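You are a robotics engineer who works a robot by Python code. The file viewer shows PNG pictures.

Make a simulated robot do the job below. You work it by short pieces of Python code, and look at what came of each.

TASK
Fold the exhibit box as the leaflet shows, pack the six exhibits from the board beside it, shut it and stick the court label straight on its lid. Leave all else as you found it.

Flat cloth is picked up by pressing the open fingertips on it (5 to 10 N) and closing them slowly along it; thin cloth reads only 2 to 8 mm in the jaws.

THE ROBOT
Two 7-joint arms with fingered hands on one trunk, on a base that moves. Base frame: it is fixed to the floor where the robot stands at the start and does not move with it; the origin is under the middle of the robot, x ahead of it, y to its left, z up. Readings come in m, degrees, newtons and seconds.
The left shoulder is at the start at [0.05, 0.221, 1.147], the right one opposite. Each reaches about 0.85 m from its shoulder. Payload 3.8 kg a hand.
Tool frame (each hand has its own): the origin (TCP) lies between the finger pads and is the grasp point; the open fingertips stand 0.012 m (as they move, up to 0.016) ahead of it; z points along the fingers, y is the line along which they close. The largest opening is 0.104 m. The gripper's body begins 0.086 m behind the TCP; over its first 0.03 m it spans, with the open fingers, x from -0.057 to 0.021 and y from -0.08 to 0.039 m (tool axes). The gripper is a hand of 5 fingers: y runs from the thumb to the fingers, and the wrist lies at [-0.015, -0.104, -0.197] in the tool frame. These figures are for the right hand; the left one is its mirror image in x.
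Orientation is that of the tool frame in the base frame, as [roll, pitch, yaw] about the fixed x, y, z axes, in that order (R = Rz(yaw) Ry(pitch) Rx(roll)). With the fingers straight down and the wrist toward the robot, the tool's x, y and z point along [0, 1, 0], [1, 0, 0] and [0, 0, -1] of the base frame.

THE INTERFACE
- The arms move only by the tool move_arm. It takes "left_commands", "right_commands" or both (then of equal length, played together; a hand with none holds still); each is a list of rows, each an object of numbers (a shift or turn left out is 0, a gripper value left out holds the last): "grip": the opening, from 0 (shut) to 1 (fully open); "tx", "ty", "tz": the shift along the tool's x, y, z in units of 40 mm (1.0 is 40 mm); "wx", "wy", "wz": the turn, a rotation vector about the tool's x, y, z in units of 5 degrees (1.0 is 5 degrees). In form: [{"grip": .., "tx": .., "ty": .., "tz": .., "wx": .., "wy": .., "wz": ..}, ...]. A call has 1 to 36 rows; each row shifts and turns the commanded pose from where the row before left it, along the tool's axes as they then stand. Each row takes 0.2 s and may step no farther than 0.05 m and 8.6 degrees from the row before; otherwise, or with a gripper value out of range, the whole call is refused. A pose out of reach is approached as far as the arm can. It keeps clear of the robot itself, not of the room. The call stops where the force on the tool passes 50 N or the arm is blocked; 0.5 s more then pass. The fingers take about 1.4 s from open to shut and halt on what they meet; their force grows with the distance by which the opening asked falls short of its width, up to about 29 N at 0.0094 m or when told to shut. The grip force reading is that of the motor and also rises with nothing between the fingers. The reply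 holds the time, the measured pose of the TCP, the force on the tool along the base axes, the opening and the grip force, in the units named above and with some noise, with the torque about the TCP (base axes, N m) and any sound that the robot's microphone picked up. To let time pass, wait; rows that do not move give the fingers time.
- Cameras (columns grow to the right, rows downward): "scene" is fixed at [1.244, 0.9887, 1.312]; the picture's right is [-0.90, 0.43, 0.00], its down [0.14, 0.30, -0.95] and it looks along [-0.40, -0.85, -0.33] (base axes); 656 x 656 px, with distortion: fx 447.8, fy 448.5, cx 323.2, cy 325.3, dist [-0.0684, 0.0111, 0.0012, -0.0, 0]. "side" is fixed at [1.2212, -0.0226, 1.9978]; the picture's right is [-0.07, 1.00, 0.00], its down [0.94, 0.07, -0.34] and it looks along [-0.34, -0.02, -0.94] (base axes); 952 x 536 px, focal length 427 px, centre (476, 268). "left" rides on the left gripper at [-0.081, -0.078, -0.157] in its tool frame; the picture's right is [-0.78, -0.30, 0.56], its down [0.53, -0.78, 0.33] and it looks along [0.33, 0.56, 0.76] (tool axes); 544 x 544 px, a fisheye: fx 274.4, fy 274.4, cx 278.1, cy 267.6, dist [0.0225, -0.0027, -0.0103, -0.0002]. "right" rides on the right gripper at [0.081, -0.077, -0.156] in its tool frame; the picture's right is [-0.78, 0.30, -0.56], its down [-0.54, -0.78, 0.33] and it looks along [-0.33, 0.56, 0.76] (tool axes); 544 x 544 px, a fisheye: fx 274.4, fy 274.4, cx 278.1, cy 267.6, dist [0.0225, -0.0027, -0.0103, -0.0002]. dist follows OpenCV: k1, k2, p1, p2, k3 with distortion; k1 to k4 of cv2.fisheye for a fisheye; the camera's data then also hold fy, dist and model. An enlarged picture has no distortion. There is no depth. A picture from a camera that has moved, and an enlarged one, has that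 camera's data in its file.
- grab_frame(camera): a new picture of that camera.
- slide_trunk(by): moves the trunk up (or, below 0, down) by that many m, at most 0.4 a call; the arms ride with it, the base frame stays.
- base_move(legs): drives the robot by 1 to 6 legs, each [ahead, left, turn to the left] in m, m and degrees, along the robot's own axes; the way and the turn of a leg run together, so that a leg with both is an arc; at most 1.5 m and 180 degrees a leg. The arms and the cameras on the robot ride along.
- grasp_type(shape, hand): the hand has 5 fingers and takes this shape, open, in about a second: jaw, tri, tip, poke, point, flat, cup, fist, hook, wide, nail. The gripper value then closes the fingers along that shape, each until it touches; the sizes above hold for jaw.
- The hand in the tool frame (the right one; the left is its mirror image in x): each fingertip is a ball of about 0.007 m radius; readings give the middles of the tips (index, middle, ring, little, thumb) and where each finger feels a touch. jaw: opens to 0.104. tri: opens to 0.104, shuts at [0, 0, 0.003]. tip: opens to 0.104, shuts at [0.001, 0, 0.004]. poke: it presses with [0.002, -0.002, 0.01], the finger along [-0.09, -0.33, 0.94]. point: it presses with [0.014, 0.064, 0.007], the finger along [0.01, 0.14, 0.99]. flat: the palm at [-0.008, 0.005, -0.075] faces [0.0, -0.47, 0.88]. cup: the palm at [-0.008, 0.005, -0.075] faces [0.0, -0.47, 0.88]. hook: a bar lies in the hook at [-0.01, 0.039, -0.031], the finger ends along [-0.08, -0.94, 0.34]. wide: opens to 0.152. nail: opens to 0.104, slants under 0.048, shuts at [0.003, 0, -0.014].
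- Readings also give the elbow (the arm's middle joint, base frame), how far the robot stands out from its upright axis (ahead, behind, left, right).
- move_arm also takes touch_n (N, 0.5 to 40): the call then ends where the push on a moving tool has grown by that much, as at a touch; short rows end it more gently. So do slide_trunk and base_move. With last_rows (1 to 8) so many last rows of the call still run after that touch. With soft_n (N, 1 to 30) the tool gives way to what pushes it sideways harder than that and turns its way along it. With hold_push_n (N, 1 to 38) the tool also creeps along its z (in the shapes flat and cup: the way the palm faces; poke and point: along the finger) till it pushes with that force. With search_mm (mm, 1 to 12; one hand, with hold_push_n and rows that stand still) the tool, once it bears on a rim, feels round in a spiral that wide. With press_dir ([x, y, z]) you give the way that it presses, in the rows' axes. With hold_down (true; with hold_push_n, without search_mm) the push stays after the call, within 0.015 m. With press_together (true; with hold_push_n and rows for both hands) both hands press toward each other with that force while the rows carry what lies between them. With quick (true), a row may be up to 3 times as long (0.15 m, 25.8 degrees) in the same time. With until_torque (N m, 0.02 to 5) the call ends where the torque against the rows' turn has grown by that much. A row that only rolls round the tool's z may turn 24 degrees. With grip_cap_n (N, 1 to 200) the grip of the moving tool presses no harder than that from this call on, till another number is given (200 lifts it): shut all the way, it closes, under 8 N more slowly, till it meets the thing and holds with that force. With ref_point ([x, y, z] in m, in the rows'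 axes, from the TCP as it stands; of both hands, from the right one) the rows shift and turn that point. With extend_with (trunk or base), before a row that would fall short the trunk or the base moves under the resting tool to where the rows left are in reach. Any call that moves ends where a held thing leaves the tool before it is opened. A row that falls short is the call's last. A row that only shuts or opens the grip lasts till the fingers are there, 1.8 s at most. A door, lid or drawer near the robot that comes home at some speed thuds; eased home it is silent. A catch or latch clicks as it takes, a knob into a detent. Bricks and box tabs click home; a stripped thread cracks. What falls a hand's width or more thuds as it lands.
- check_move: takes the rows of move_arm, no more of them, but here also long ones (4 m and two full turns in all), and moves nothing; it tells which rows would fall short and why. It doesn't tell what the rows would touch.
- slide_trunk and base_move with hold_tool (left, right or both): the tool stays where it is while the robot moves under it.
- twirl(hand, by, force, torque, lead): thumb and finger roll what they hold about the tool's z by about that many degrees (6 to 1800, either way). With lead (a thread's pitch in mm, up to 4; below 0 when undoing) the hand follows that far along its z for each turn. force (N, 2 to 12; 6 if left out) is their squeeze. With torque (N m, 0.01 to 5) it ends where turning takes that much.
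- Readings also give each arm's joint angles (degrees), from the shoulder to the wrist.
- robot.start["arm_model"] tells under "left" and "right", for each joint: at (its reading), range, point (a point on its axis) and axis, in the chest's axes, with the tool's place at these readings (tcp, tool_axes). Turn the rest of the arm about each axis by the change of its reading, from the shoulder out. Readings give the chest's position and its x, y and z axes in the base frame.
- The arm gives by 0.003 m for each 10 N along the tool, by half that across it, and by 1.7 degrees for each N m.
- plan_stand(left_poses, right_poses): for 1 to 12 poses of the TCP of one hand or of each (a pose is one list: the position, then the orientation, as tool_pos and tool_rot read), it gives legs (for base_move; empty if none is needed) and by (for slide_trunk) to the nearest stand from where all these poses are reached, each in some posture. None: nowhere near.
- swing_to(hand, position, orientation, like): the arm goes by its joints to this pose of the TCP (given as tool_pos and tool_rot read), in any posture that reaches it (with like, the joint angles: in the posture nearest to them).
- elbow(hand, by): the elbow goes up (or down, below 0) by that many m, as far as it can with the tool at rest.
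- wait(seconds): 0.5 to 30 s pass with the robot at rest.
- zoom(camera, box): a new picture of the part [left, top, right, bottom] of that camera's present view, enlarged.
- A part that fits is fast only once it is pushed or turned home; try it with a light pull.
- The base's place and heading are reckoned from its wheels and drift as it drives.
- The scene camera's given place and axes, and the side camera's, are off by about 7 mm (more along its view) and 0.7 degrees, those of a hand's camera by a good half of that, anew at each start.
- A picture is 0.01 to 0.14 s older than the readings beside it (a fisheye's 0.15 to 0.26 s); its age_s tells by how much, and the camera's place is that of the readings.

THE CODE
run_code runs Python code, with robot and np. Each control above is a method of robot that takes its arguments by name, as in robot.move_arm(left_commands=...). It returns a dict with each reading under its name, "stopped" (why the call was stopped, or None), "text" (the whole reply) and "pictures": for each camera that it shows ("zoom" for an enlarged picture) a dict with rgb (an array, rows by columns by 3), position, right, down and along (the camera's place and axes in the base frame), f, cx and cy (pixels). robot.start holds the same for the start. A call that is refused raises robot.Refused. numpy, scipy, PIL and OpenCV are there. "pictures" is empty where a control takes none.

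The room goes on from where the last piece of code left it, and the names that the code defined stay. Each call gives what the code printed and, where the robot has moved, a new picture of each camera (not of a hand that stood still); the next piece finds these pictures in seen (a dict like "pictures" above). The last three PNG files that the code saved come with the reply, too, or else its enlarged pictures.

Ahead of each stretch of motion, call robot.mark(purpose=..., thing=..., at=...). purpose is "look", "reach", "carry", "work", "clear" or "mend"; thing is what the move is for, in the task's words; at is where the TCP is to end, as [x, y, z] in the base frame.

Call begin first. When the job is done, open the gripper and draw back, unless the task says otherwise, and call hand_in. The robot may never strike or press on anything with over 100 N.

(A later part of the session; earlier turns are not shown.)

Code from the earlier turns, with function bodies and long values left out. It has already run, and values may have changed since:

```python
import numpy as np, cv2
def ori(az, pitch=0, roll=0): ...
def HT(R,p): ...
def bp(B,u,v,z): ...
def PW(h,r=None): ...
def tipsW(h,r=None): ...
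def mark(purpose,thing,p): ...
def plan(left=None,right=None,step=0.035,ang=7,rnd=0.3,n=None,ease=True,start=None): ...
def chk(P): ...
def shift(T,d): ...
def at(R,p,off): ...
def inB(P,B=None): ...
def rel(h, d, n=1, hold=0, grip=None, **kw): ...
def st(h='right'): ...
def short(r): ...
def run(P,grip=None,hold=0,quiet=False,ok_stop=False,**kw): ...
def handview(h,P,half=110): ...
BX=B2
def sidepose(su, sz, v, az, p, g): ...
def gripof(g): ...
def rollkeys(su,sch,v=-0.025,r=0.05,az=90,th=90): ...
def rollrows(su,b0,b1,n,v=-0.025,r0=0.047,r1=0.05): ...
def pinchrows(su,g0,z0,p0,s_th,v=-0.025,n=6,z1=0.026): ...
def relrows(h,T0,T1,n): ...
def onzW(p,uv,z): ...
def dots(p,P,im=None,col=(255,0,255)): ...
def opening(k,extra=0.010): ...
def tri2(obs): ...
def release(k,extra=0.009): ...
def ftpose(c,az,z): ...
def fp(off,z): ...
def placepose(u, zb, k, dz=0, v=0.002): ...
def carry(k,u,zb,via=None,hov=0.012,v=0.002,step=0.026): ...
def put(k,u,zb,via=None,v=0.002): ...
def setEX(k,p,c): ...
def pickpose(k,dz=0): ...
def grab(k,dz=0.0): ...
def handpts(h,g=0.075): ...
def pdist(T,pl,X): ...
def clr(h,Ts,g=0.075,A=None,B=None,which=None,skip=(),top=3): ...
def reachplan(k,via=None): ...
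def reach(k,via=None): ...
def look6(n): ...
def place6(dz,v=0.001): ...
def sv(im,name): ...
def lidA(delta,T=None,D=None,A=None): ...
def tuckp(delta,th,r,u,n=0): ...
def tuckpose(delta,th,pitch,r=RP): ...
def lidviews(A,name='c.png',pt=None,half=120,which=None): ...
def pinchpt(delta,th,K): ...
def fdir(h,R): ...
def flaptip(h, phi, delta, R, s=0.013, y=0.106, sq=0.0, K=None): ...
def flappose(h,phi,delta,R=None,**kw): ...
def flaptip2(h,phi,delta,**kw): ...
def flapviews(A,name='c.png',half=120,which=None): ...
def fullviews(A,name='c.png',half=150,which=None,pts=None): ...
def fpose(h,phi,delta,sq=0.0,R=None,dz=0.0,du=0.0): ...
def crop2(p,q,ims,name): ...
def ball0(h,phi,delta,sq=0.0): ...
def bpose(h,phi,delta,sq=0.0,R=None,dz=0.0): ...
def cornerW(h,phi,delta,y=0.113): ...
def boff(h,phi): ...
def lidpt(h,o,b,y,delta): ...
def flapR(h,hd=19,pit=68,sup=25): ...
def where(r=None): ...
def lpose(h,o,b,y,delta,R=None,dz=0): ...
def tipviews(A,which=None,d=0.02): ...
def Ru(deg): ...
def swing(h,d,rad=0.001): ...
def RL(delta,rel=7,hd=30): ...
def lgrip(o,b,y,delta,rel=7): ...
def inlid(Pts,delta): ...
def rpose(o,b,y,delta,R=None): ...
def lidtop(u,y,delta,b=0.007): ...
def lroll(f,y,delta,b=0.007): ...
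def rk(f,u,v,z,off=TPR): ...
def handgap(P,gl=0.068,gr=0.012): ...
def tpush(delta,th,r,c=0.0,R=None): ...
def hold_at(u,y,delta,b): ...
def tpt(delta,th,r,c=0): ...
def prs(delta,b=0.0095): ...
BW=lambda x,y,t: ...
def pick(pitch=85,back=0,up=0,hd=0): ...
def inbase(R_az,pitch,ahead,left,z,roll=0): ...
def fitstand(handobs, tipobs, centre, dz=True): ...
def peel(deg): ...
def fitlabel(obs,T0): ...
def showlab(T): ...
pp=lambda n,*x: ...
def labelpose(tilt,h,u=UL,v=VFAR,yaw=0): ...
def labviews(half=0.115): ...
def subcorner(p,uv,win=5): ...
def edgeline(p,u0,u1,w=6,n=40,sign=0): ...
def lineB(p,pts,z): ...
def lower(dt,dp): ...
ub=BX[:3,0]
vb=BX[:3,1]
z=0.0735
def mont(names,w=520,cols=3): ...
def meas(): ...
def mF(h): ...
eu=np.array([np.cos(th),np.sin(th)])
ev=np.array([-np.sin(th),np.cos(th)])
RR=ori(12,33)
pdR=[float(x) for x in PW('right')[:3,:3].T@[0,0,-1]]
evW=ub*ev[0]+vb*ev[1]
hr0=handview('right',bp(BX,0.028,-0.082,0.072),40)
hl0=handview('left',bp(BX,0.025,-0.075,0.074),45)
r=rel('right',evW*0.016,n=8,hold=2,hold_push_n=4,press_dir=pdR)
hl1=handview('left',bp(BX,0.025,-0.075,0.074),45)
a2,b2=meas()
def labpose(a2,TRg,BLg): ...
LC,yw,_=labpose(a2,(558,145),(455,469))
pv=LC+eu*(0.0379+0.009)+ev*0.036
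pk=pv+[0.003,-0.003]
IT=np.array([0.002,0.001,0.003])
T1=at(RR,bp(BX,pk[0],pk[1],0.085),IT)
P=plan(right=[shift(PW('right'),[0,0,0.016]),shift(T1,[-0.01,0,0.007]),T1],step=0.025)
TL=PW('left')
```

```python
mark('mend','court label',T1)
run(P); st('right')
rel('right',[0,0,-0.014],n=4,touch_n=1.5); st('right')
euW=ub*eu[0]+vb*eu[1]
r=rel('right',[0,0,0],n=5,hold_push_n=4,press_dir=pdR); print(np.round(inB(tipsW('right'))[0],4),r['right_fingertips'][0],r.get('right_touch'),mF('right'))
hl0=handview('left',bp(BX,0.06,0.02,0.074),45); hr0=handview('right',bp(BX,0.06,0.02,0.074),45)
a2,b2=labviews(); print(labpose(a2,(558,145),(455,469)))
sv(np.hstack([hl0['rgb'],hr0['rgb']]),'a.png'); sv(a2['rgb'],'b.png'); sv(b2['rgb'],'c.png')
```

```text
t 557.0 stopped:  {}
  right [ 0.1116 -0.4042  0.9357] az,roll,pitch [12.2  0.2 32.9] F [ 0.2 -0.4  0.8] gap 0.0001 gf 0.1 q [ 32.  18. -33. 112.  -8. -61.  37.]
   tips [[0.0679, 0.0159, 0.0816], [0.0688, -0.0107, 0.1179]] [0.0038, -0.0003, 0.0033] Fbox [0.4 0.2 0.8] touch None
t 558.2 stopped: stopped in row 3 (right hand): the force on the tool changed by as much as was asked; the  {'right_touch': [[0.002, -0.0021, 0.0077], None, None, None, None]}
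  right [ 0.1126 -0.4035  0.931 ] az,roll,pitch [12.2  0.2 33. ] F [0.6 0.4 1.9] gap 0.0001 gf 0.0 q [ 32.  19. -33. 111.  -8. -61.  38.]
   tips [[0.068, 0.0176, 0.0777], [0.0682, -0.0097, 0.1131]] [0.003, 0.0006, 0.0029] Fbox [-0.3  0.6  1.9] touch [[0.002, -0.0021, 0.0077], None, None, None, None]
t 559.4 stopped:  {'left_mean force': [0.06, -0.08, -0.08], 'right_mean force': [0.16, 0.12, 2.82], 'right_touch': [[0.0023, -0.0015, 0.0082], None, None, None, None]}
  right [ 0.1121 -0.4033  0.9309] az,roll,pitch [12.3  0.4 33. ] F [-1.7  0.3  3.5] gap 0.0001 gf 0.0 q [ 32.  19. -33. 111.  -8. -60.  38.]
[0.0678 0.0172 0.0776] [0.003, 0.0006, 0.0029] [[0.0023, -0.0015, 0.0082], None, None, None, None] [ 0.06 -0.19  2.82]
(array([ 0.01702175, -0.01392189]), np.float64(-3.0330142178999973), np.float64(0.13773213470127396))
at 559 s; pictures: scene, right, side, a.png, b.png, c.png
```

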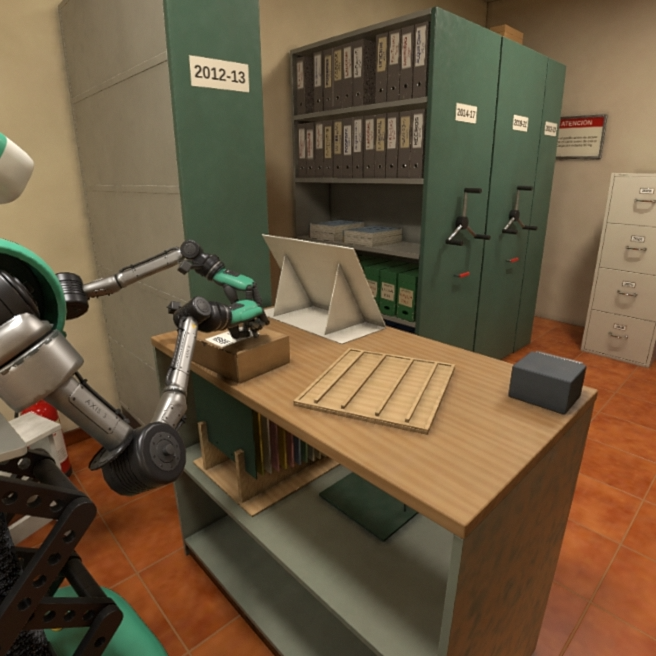

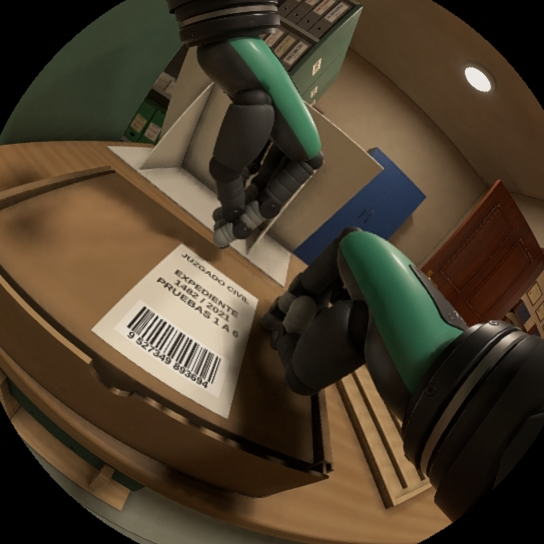

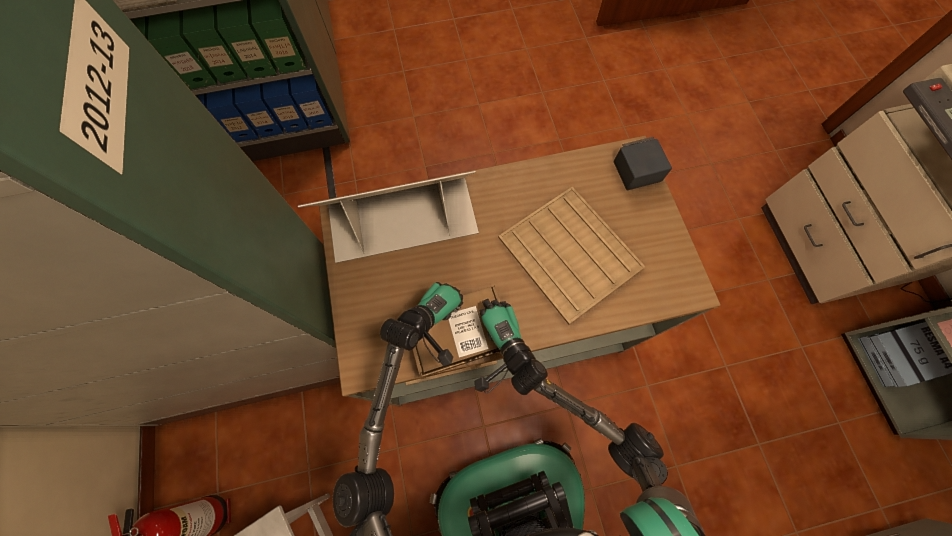

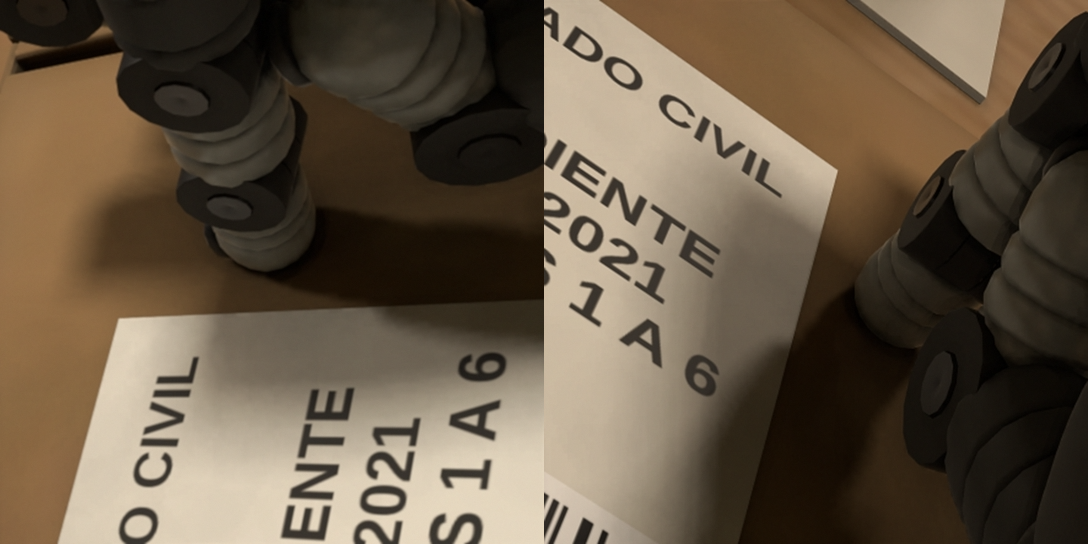

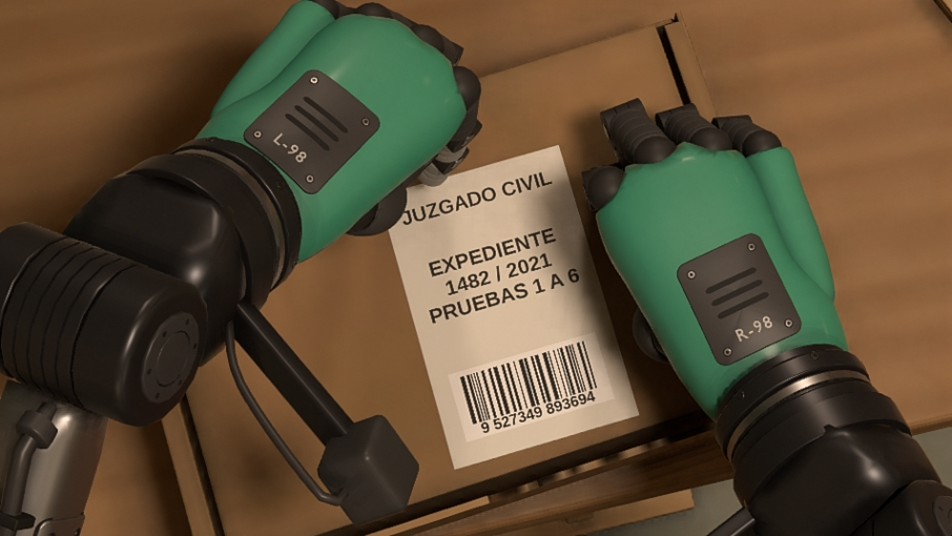

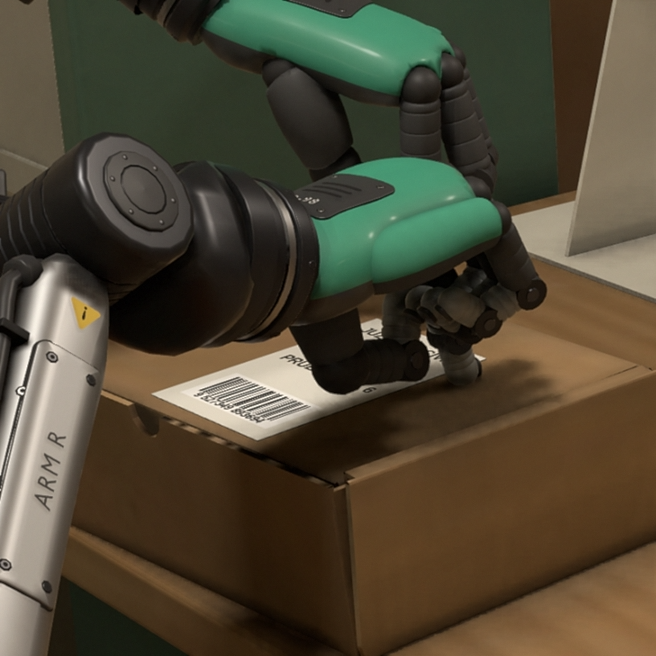

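```python
def meas2():
    a2,b2=labviews()
    print('lid right',lineB(a2,edgeline(a2,(657,32),(676,88),w=8),z),'back',lineB(a2,edgeline(a2,(490,76),(655,27),w=8),z))
    print('label left',lineB(a2,edgeline(a2,(395,250),(452,459),w=12),z),'bottom',lineB(a2,edgeline(a2,(460,468),(560,438),w=10),z))
    return a2,b2
mark('mend','court label',shift(PW('right'),-euW*0.012))
r=rel('right',-euW*0.012,n=8,hold=2,hold_push_n=4,press_dir=pdR); print(np.round(inB(tipsW('right'))[0],4),r['right_fingertips'][0],r.get('right_touch'),mF('right'))
hl1=handview('left',bp(BX,0.06,0.02,0.074),45); hr1=handview('right',bp(BX,0.06,0.02,0.074),45)
a2,b2=meas2()
sv(np.hstack([hl1['rgb'],hr1['rgb']]),'a.png'); sv(a2['rgb'],'b.png')
```

```text
t 561.9 stopped:  {'left_mean force': [0.2, 0.03, -0.08], 'right_mean force': [-0.55, 2.69, 3.79], 'right_touch': [[0.0046, 0.0035, 0.0101], None, None, None, None]}
  right [ 0.1111 -0.3915  0.9312] az,roll,pitch [12.1  0.3 33. ] F [-1.4 -2.4  3. ] gap 0.0001 gf 0.0 q [ 32.  17. -34. 110. -10. -61.  38.]
[0.0566 0.019  0.0784] [0.0023, 0.0022, 0.0033] [[0.0046, 0.0035, 0.0101], None, None, None, None] [ 2.72 -0.35  3.79]
lid right (array([0.1102, 0.0608]), -1.33) back (array([0.0762, 0.0783]), -1.71)
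label left (array([-0.0238, -0.0227]), -2.72) bottom (array([-0.0013, -0.0704]), -2.67)
at 562 s; pictures: scene, right, side, a.png, b.png
```

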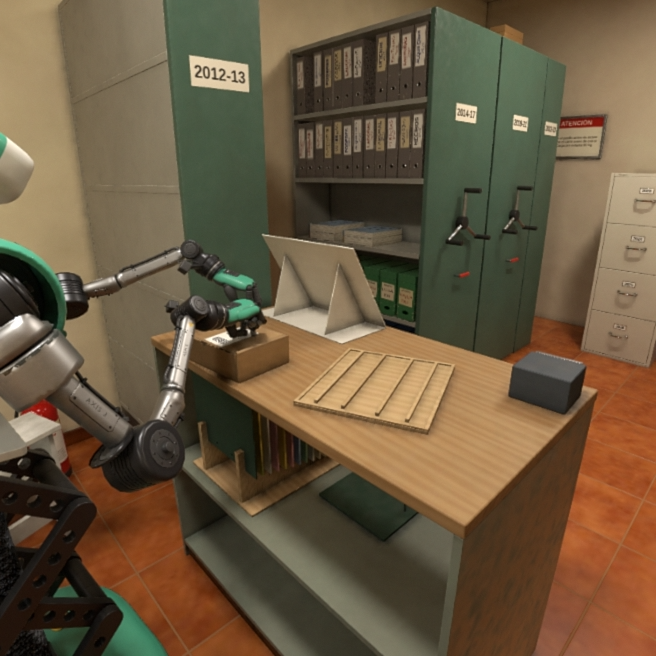

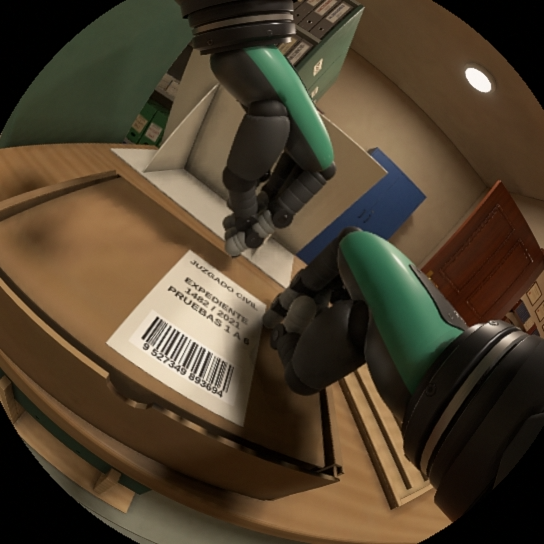

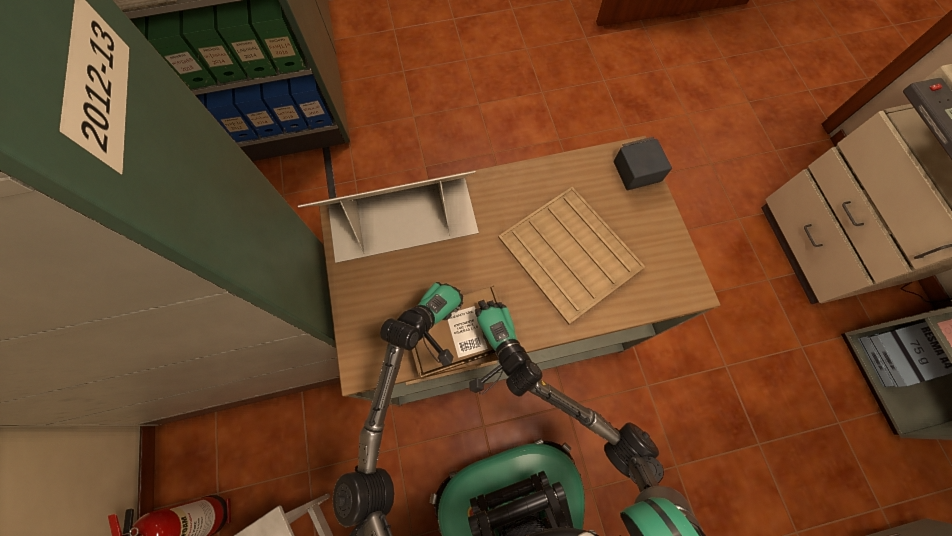

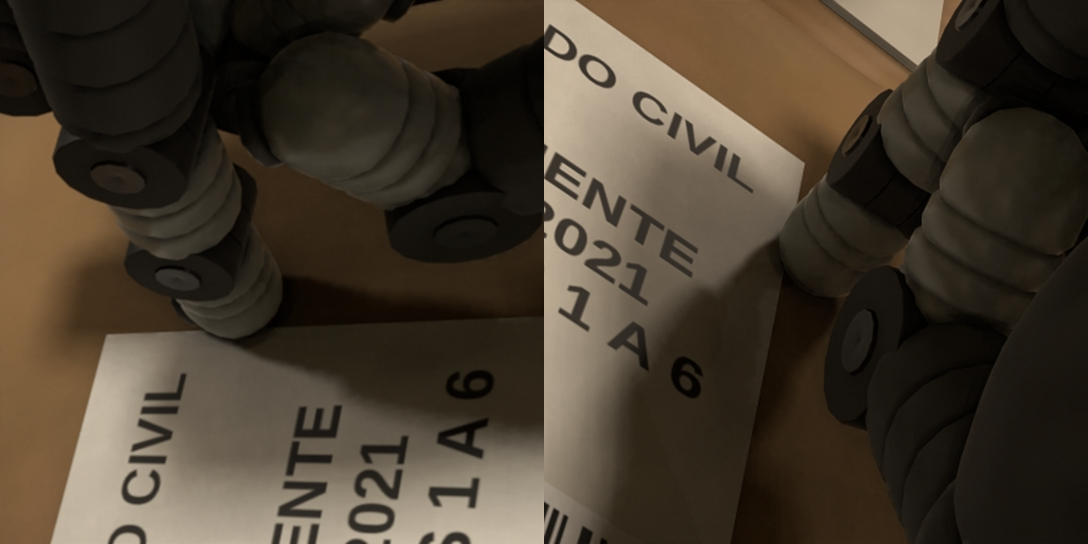

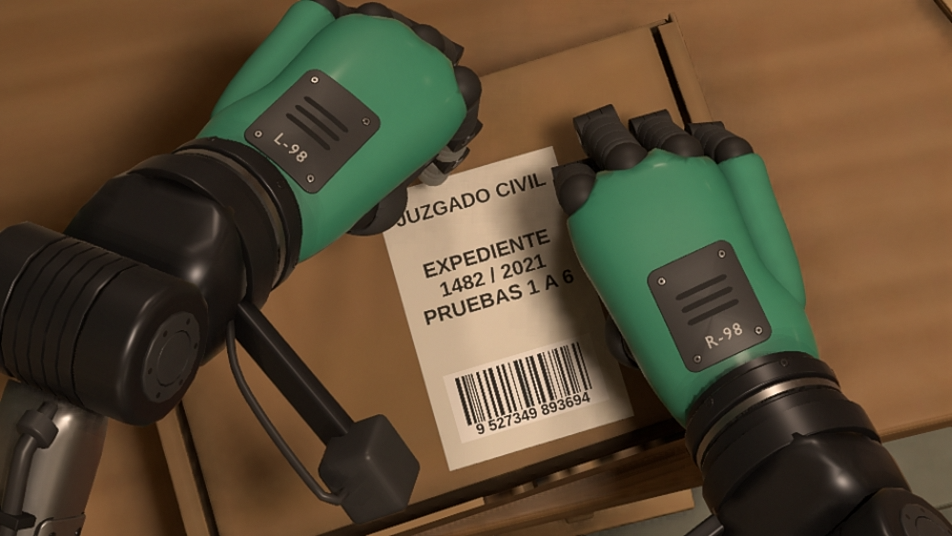

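```python
A0=a2
r=rel('right',-euW*0.008,n=5,hold=2,hold_push_n=4,press_dir=pdR); print(np.round(inB(tipsW('right'))[0],4),r['right_fingertips'][0],r.get('right_touch'),mF('right'))
hl1=handview('left',bp(BX,0.05,0.02,0.074),45); hr1=handview('right',bp(BX,0.05,0.02,0.074),45)
a2,b2=labviews()
sv(np.hstack([hl1['rgb'],hr1['rgb']]),'a.png'); sv(a2['rgb'],'b.png')
```

```text
t 563.6 stopped:  {'left_mean force': [-0.32, 0.01, 0.15], 'right_mean force': [-2.57, 1.87, 5.46], 'right_touch': [[0.0067, -0.0047, 0.0074], None, None, None, None]}
  right [ 0.1116 -0.3844  0.9338] az,roll,pitch [12.2  0.3 33.3] F [ 3.5 -1.7  5.8] gap 0.0001 gf 0.1 q [ 33.  16. -35. 110. -11. -61.  38.]
[0.0495 0.0122 0.0789] [0.0031, -0.0057, 0.0007] [[0.0067, -0.0047, 0.0074], None, None, None, None] [2.6  1.83 5.46]
at 564 s; pictures: scene, right, side, a.png, b.png
```

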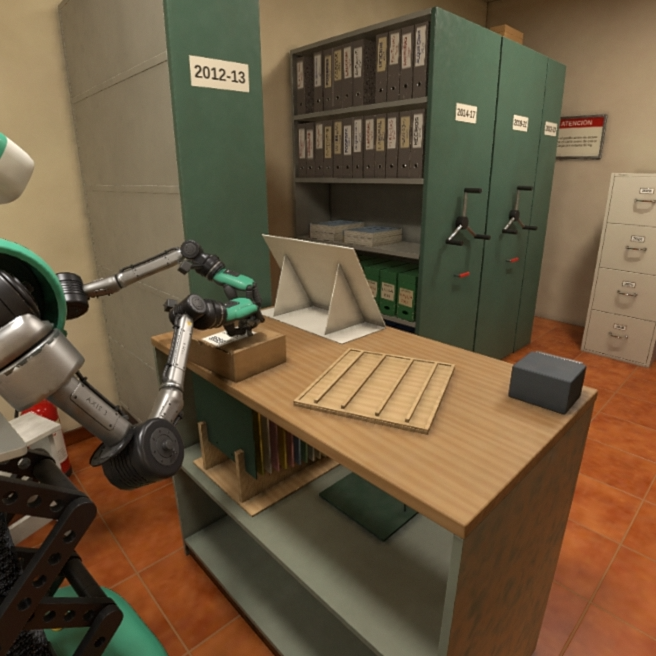

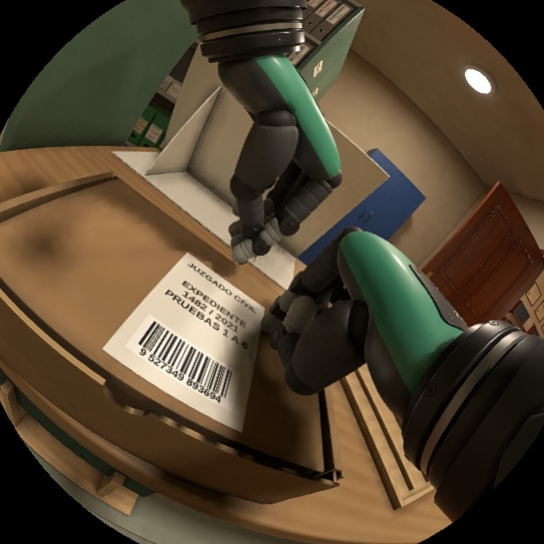

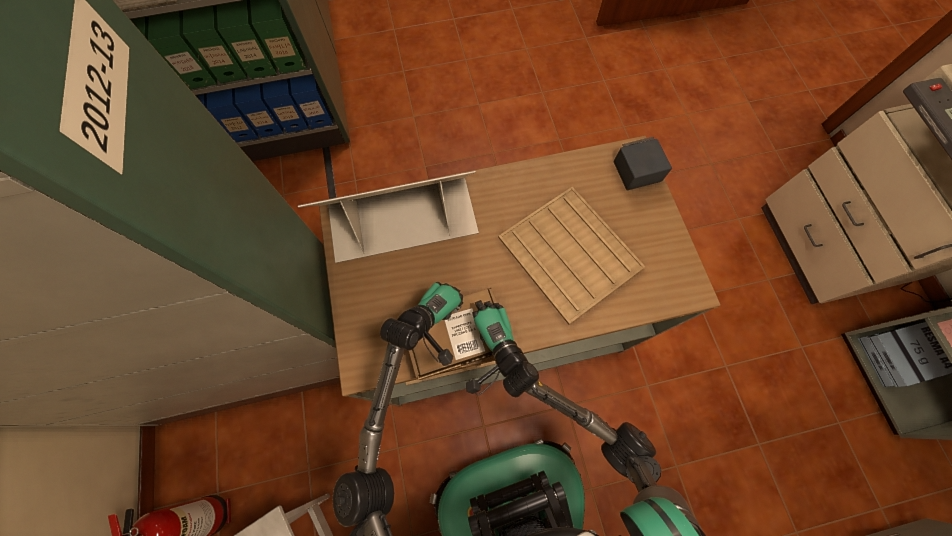

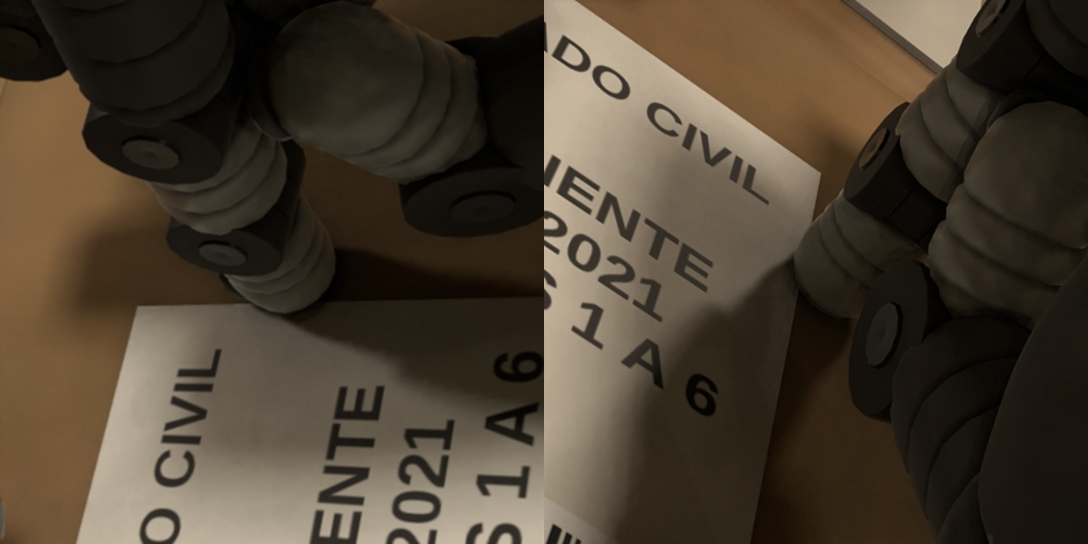

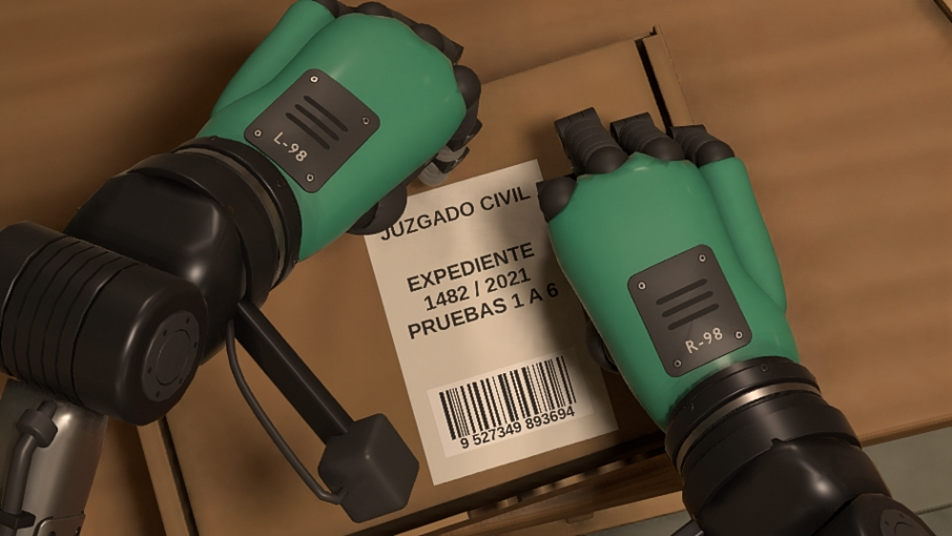

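```python
ll=lineB(a2,edgeline(a2,(366,245),(432,478),w=5),z); lb_=lineB(a2,edgeline(a2,(438,483),(615,431),w=5),z)
lr=lineB(a2,edgeline(a2,(637,45),(661,118),w=4),z); bk=lineB(a2,edgeline(a2,(485,87),(634,42),w=5),z)
print(ll,lb_,lr,bk); LC,yw,_=labpose(a2,(537,159),(434,485)); print(LC,yw)
print('label top to lid back edge',(bk[0]-LC)@ev-0.0573,'label right to lid right',(lr[0]-LC)@eu-0.038)
th=np.radians(yw); eu=np.array([np.cos(th),np.sin(th)]); ev=np.array([-np.sin(th),np.cos(th)])
def lp(a,b,zz): 
    p=LC+[0.003,-0.003]+eu*a+ev*b; return bp(BX,p[0],p[1],zz)
RR=ori(10,33); IT=np.array([0.002,0.001,0.003])
path=[(0.026,0.042),(-0.026,0.042),(-0.026,0.021),(0.026,0.021),(0.026,0.0),(-0.026,0.0),(-0.026,-0.021),(0.026,-0.021),(0.026,-0.042),(-0.026,-0.042)]
KR=[at(RR,lp(a,b,0.0772+0.02*b),IT) for a,b in path]
TL=PW('left'); i0=inB(tipsW('left'))[0]; print(i0)
for uv in [(-0.075,0.035),(-0.085,0.03),(-0.085,0.0)]:
  for az in (-51,-35):
    TLh=at(ori(az,12),bp(BX,uv[0],uv[1],0.085),[-0.007,0.004,0.004])
    print(uv,az,handgap({'left':(TLh,[TLh]*len(KR)),'right':(KR[0],KR)},0,0))
```

```text
(array([-0.0313, -0.0216]), -2.61) (array([ 0.0044, -0.0742]), -2.59) (array([0.1022, 0.0543]), -1.24) (array([0.0693, 0.0752]), -1.66)
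[ 0.00701806 -0.01691154] -2.639308071226423
label top to lid back edge 0.03817443824274345 label right to lid right 0.05301836900882082
[0.00547764 0.04074671 0.09873693]
(-0.075, 0.035) -51 (0.033, 'ipip', 'ipip')
(-0.075, 0.035) -35 (0.023, 'cam', 'cam')
(-0.085, 0.03) -51 (0.041, 'ipip', 'ipip')
(-0.085, 0.03) -35 (0.023, 'cam', 'cam')
(-0.085, 0.0) -51 (0.036, 'cam', 'cam')
(-0.085, 0.0) -35 (0.015, 'cam', 'cam')
at 564 s; pictures: none, as the robot has not moved
```

```python
TLh=at(ori(-51,12),bp(BX,-0.078,0.03,0.087),[-0.007,0.004,0.004])
TRs=shift(KR[0],[0,0,0.006])
P=plan(left=[TLh],right=[shift(PW('right'),[0,0,0.010]),TRs],step=0.025); chk(P); print(handgap(P,0,0))
mark('reach','court label',TRs)
run(P); st('left'); st('right')
mark('work','court label',KR[-1])
rel('left',[0,0,-0.012],n=3,touch_n=2.5); st('left')
pdL=[float(x) for x in PW('left')[:3,:3].T@[0,0,-1]]
r=rel('left',[0,0,0],n=6,hold_push_n=12,press_dir=pdL,hold_down=True); st('left')
rel('right',[0,0,-0.012],n=3,touch_n=2); st('right')
a2,b2=labviews()
```

```text
left: every row is in reach
left fingertips at the last pose, as now bent (base frame): [[0.955, -0.166, 0.939], [0.939, -0.177, 0.938], [0.928, -0.188, 0.942], [0.919, -0.201, 0.954], [0.939, -0.164, 0.947]]
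right: every row is in reach
right fingertips at the last pose, as now bent (base frame): [[0.927, -0.047, 0.93], [0.944, -0.027, 0.972], [0.945, -0.009, 0.977], [0.944, 0.004, 0.982], [0.947, -0.042, 0.967]]
(0.03, 'ipip', 'ipip')
t 565.3 stopped:  {}
  left [ 0.1143 -0.2445  0.9408] az,roll,pitch [-51.2  -0.2  12.1] F [ 0.1  0.8 -0.1] gap 0.0 gf 28.6 q [ 62.  30. -40.  80.  76. -66. -29.]
  right [ 0.1113 -0.3705  0.9343] az,roll,pitch [ 9.8 -0.1 32.3] F [0.  0.  0.5] gap 0.0001 gf 0.0 q [ 34.  12. -36. 108. -15. -64.  40.]
   tips [[-0.0865, 0.0278, 0.0876], [-0.078, 0.0433, 0.0952]] [-0.0057, -0.0039, 0.0012] Fbox [-0.8  0.2 -0.1] touch None
   tips [[0.0368, 0.0195, 0.0804], [0.0339, -0.007, 0.1167]] [0.0014, -0.0001, 0.0031] Fbox [0.  0.  0.5] touch None
t 566.5 stopped: stopped in row 3 (left hand): the force on the tool changed by as much as was asked; the c {}
  left [ 0.1141 -0.2452  0.9359] az,roll,pitch [-51.2  -0.2  12.1] F [0.1 0.2 0.2] gap 0.0 gf 28.9 q [ 62.  30. -40.  80.  75. -66. -29.]
   tips [[-0.0859, 0.0275, 0.0827], [-0.0773, 0.043, 0.0903]] [-0.0057, -0.0039, 0.0012] Fbox [-0.2  0.2  0.2] touch None
t 567.9 stopped:  {'left_mean force': [-1.61, -0.09, 9.05], 'left_still pressing with': 12, 'left_touch': [None, [0.0087, 0.005, 0.0031], None, None, None], 'right_mean force': [0.0, 0.13, 0.16]}
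  left [ 0.1144 -0.2446  0.9347] az,roll,pitch [-51.1   0.4  12.5] F [ 1.3 -1.  12.7] gap 0.0 gf 29.2 q [ 61.  30. -40.  80.  75. -65. -30.]
   tips [[-0.0864, 0.0278, 0.0814], [-0.0785, 0.0413, 0.0916]] [-0.0057, -0.0039, 0.0012] Fbox [ 1.1  1.2 12.7] touch [None, [0.0087, 0.005, 0.0031], None, None, None]
t 569.0 stopped: stopped in row 3 (right hand): the force on the tool changed by as much as was asked; the  {'left_still pressing with': 12, 'left_touch': [None, [0.009, 0.0051, 0.0029], None, None, None], 'right_touch': [[0.0022, -0.0023, 0.0083], None, None, None, None]}
  right [ 0.1086 -0.3692  0.9319] az,roll,pitch [ 9.8 -0.1 32.5] F [0.1 0.3 1.3] gap 0.0001 gf 0.0 q [ 34.  12. -36. 108. -15. -64.  40.]
   tips [[0.0346, 0.0178, 0.0791], [0.0324, -0.0096, 0.1142]] [0.002, 0.0012, 0.0027] Fbox [-0.3  0.1  1.3] touch [[0.0022, -0.0023, 0.0083], None, None, None, None]
at 569 s; pictures: scene, right, left, side, 1167_zoom.png, 1168_zoom.png
```

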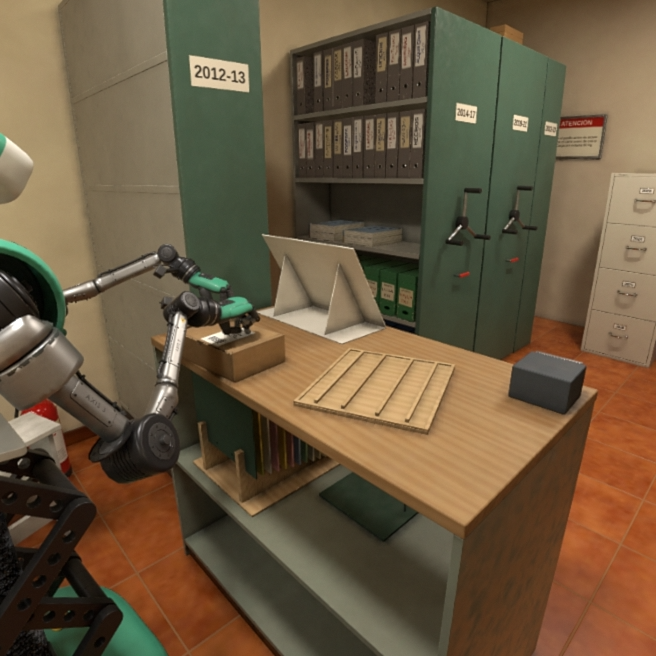

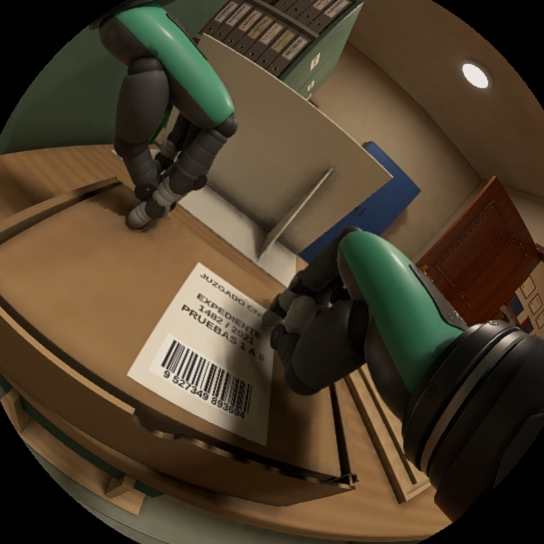

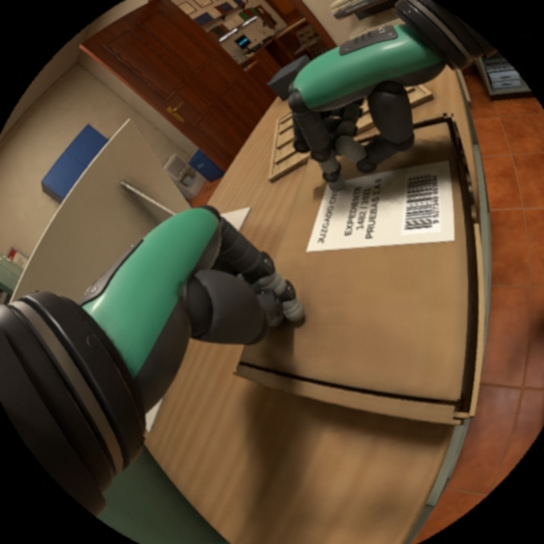

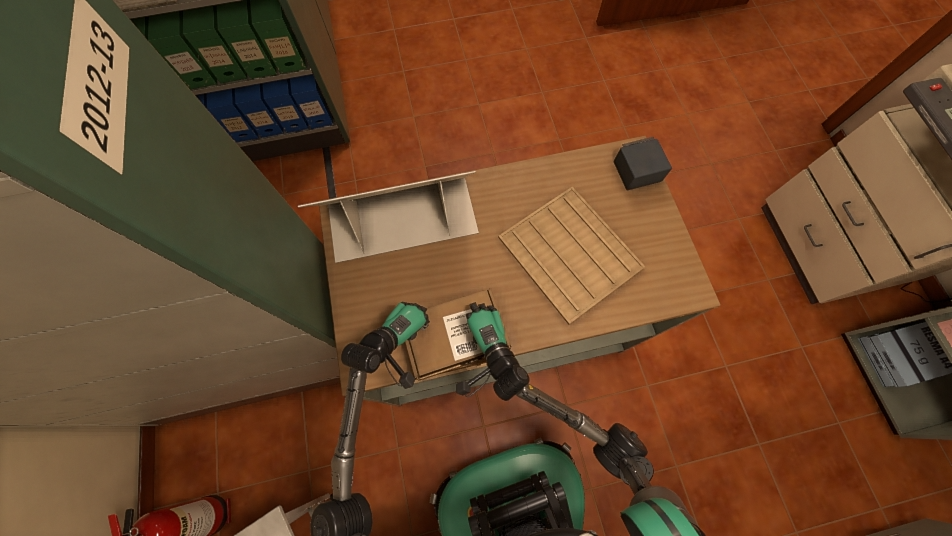

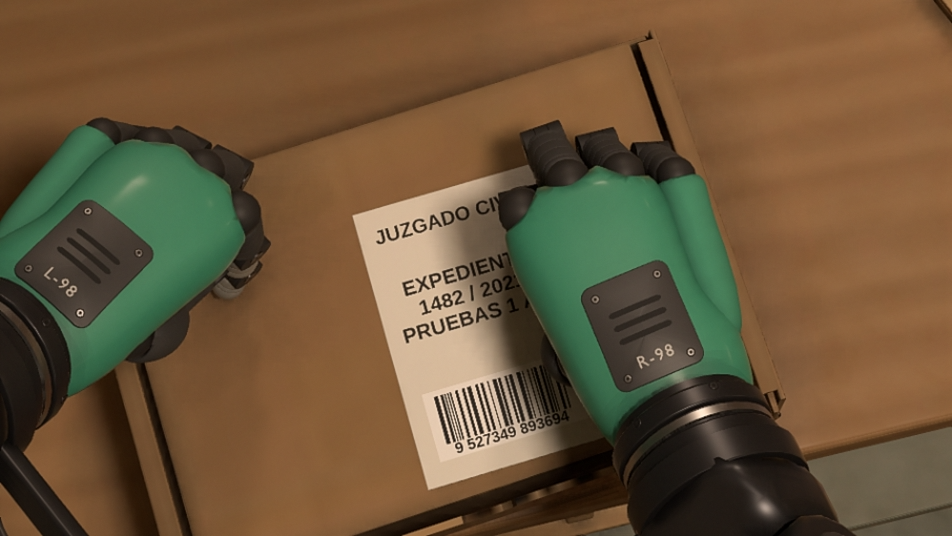

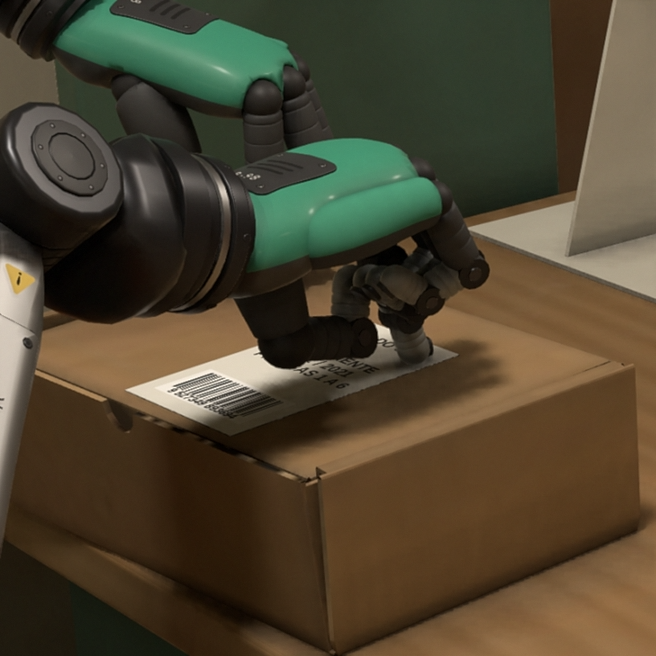

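```python
T0=PW('right'); euW=ub*eu[0]+vb*eu[1]; evW=ub*ev[0]+vb*ev[1]
keys=[shift(T0,euW*(a-0.026)+evW*(b-0.042)+np.array([0,0,0.02*(b-0.042)])) for a,b in path[1:]]
P=plan(right=keys,step=0.011,rnd=0.25,n=36); chk(P)
pdR=[float(x) for x in PW('right')[:3,:3].T@[0,0,-1]]
mark('work','court label',keys[-1])
r=run(P,hold_push_n=6,press_dir=pdR); st('right'); st('left')
a2,b2=labviews()
```

```text
right: every row is in reach
right fingertips at the last pose, as now bent (base frame): [[1.016, -0.075, 0.928], [1.04, -0.054, 0.968], [1.041, -0.036, 0.973], [1.039, -0.022, 0.977], [1.042, -0.069, 0.963]]
t 576.5 stopped:  {'left_still pressing with': 12, 'left_touch': [None, [0.0094, 0.0044, 0.003], None, None, None], 'right_touch': [[0.0013, 0.0003, 0.0082], None, None, None, None]}
  right [ 0.0223 -0.3249  0.9286] az,roll,pitch [ 9.8 -0.1 32.8] F [ 0.  -1.6  6.1] gap 0.0001 gf 0.0 q [ 24.   7. -44. 118. -29. -72.  42.]
   tips [[-0.0193, -0.0615, 0.0755], [-0.0208, -0.0908, 0.1108]] [0.0025, 0.0025, 0.0038] Fbox [ 1.6 -0.1  6.1] touch [[0.0013, 0.0003, 0.0082], None, None, None, None]
   tips [[-0.0865, 0.0275, 0.0814], [-0.0786, 0.0409, 0.0916]] [-0.0057, -0.0039, 0.0012] Fbox [ 1.   2.7 11.3] touch [None, [0.0094, 0.0044, 0.003], None, None, None]
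at 577 s; pictures: scene, right, side, 1172_zoom.png, 1173_zoom.png
```

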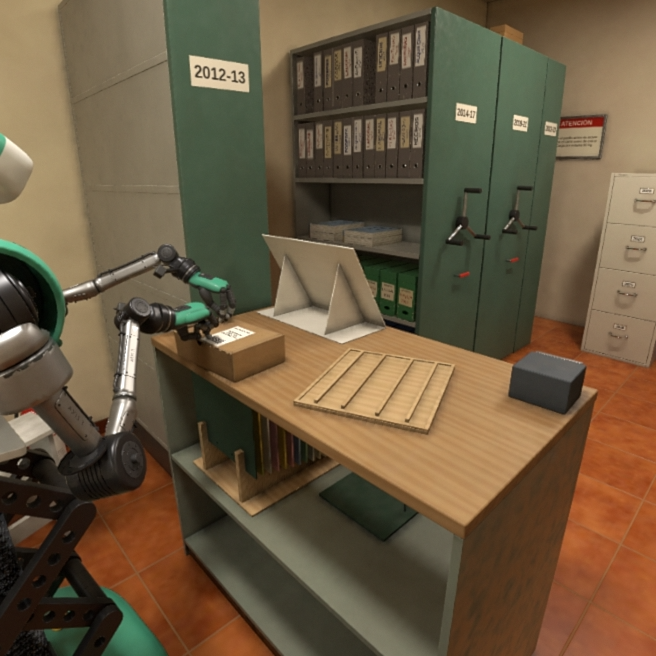

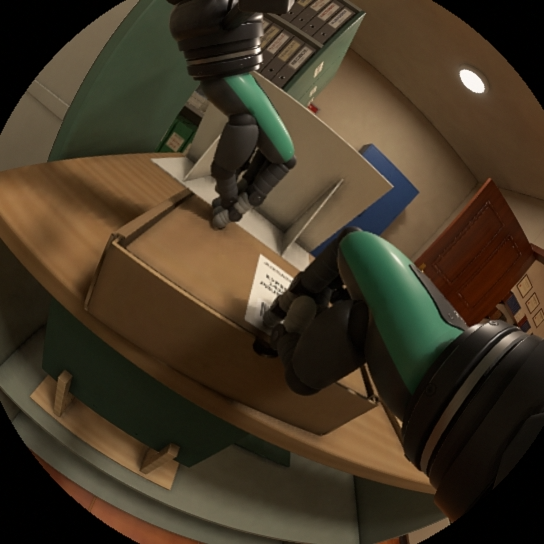

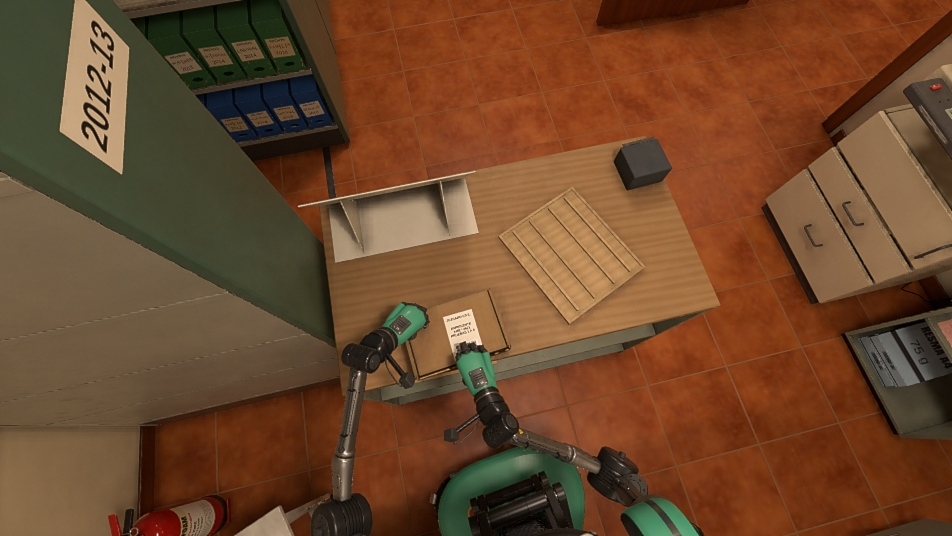

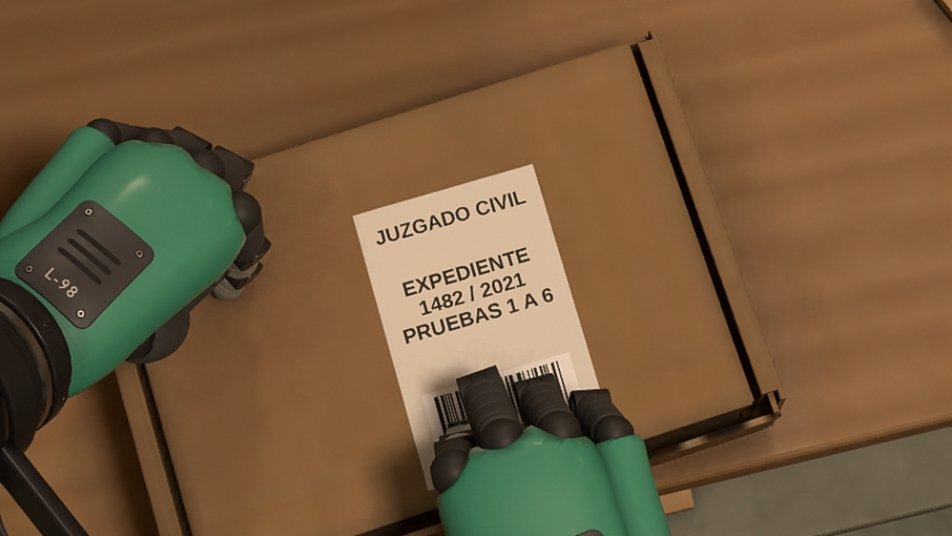

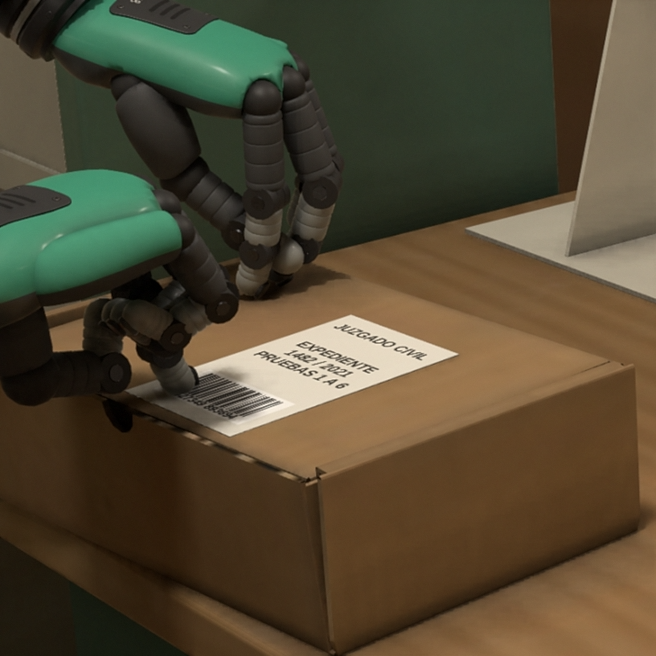

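```python
R2=ori(6,55)
K1=shift(PW('right'),[-0.006,0,0.014])
K2=at(ori(8,44),bp(BX,-0.02,-0.118,0.088),IT)
K3=at(R2,bp(BX,-0.02,-0.118,0.045),IT)
K4=at(R2,bp(BX,-0.02,-0.104,0.042),IT)
K5=at(R2,bp(BX,-0.02,-0.058,0.042),IT)
TLc=HT(ori(-25,30),[0.0,-0.15,1.07])
P=plan(left=[shift(PW('left'),[0,0,0.04]),TLc],right=[K1,K2,K3,K4],step=0.028,ang=6); chk(P); print(handgap(P,0.104,0),len(P['left'][1]))
P2=plan(right=[K1,K2,K3,K4,K5],step=0.028,ang=6); chk(P2)
print(K4[:3,3],K5[:3,3])
```

```text
left: every row is in reach
left fingertips at the last pose, as now bent (base frame): [[1.083, -0.231, 1.06], [1.074, -0.247, 1.062], [1.069, -0.263, 1.065], [1.07, -0.278, 1.077], [1.071, -0.236, 1.074]]
right: every row is in reach
right fingertips at the last pose, as now bent (base frame): [[1.054, -0.064, 0.891], [1.093, -0.039, 0.915], [1.096, -0.021, 0.917], [1.097, -0.007, 0.92], [1.093, -0.054, 0.912]]
(0.097, 'cam', 'imcp') 10
right: every row is in reach
right fingertips at the last pose, as now bent (base frame): [[1.01, -0.079, 0.89], [1.049, -0.054, 0.915], [1.052, -0.036, 0.916], [1.053, -0.022, 0.919], [1.049, -0.069, 0.911]]
[-0.01912516 -0.3278105   0.89410989] [ 0.02661272 -0.32290679  0.89410989]
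at 577 s; pictures: scene, side
```

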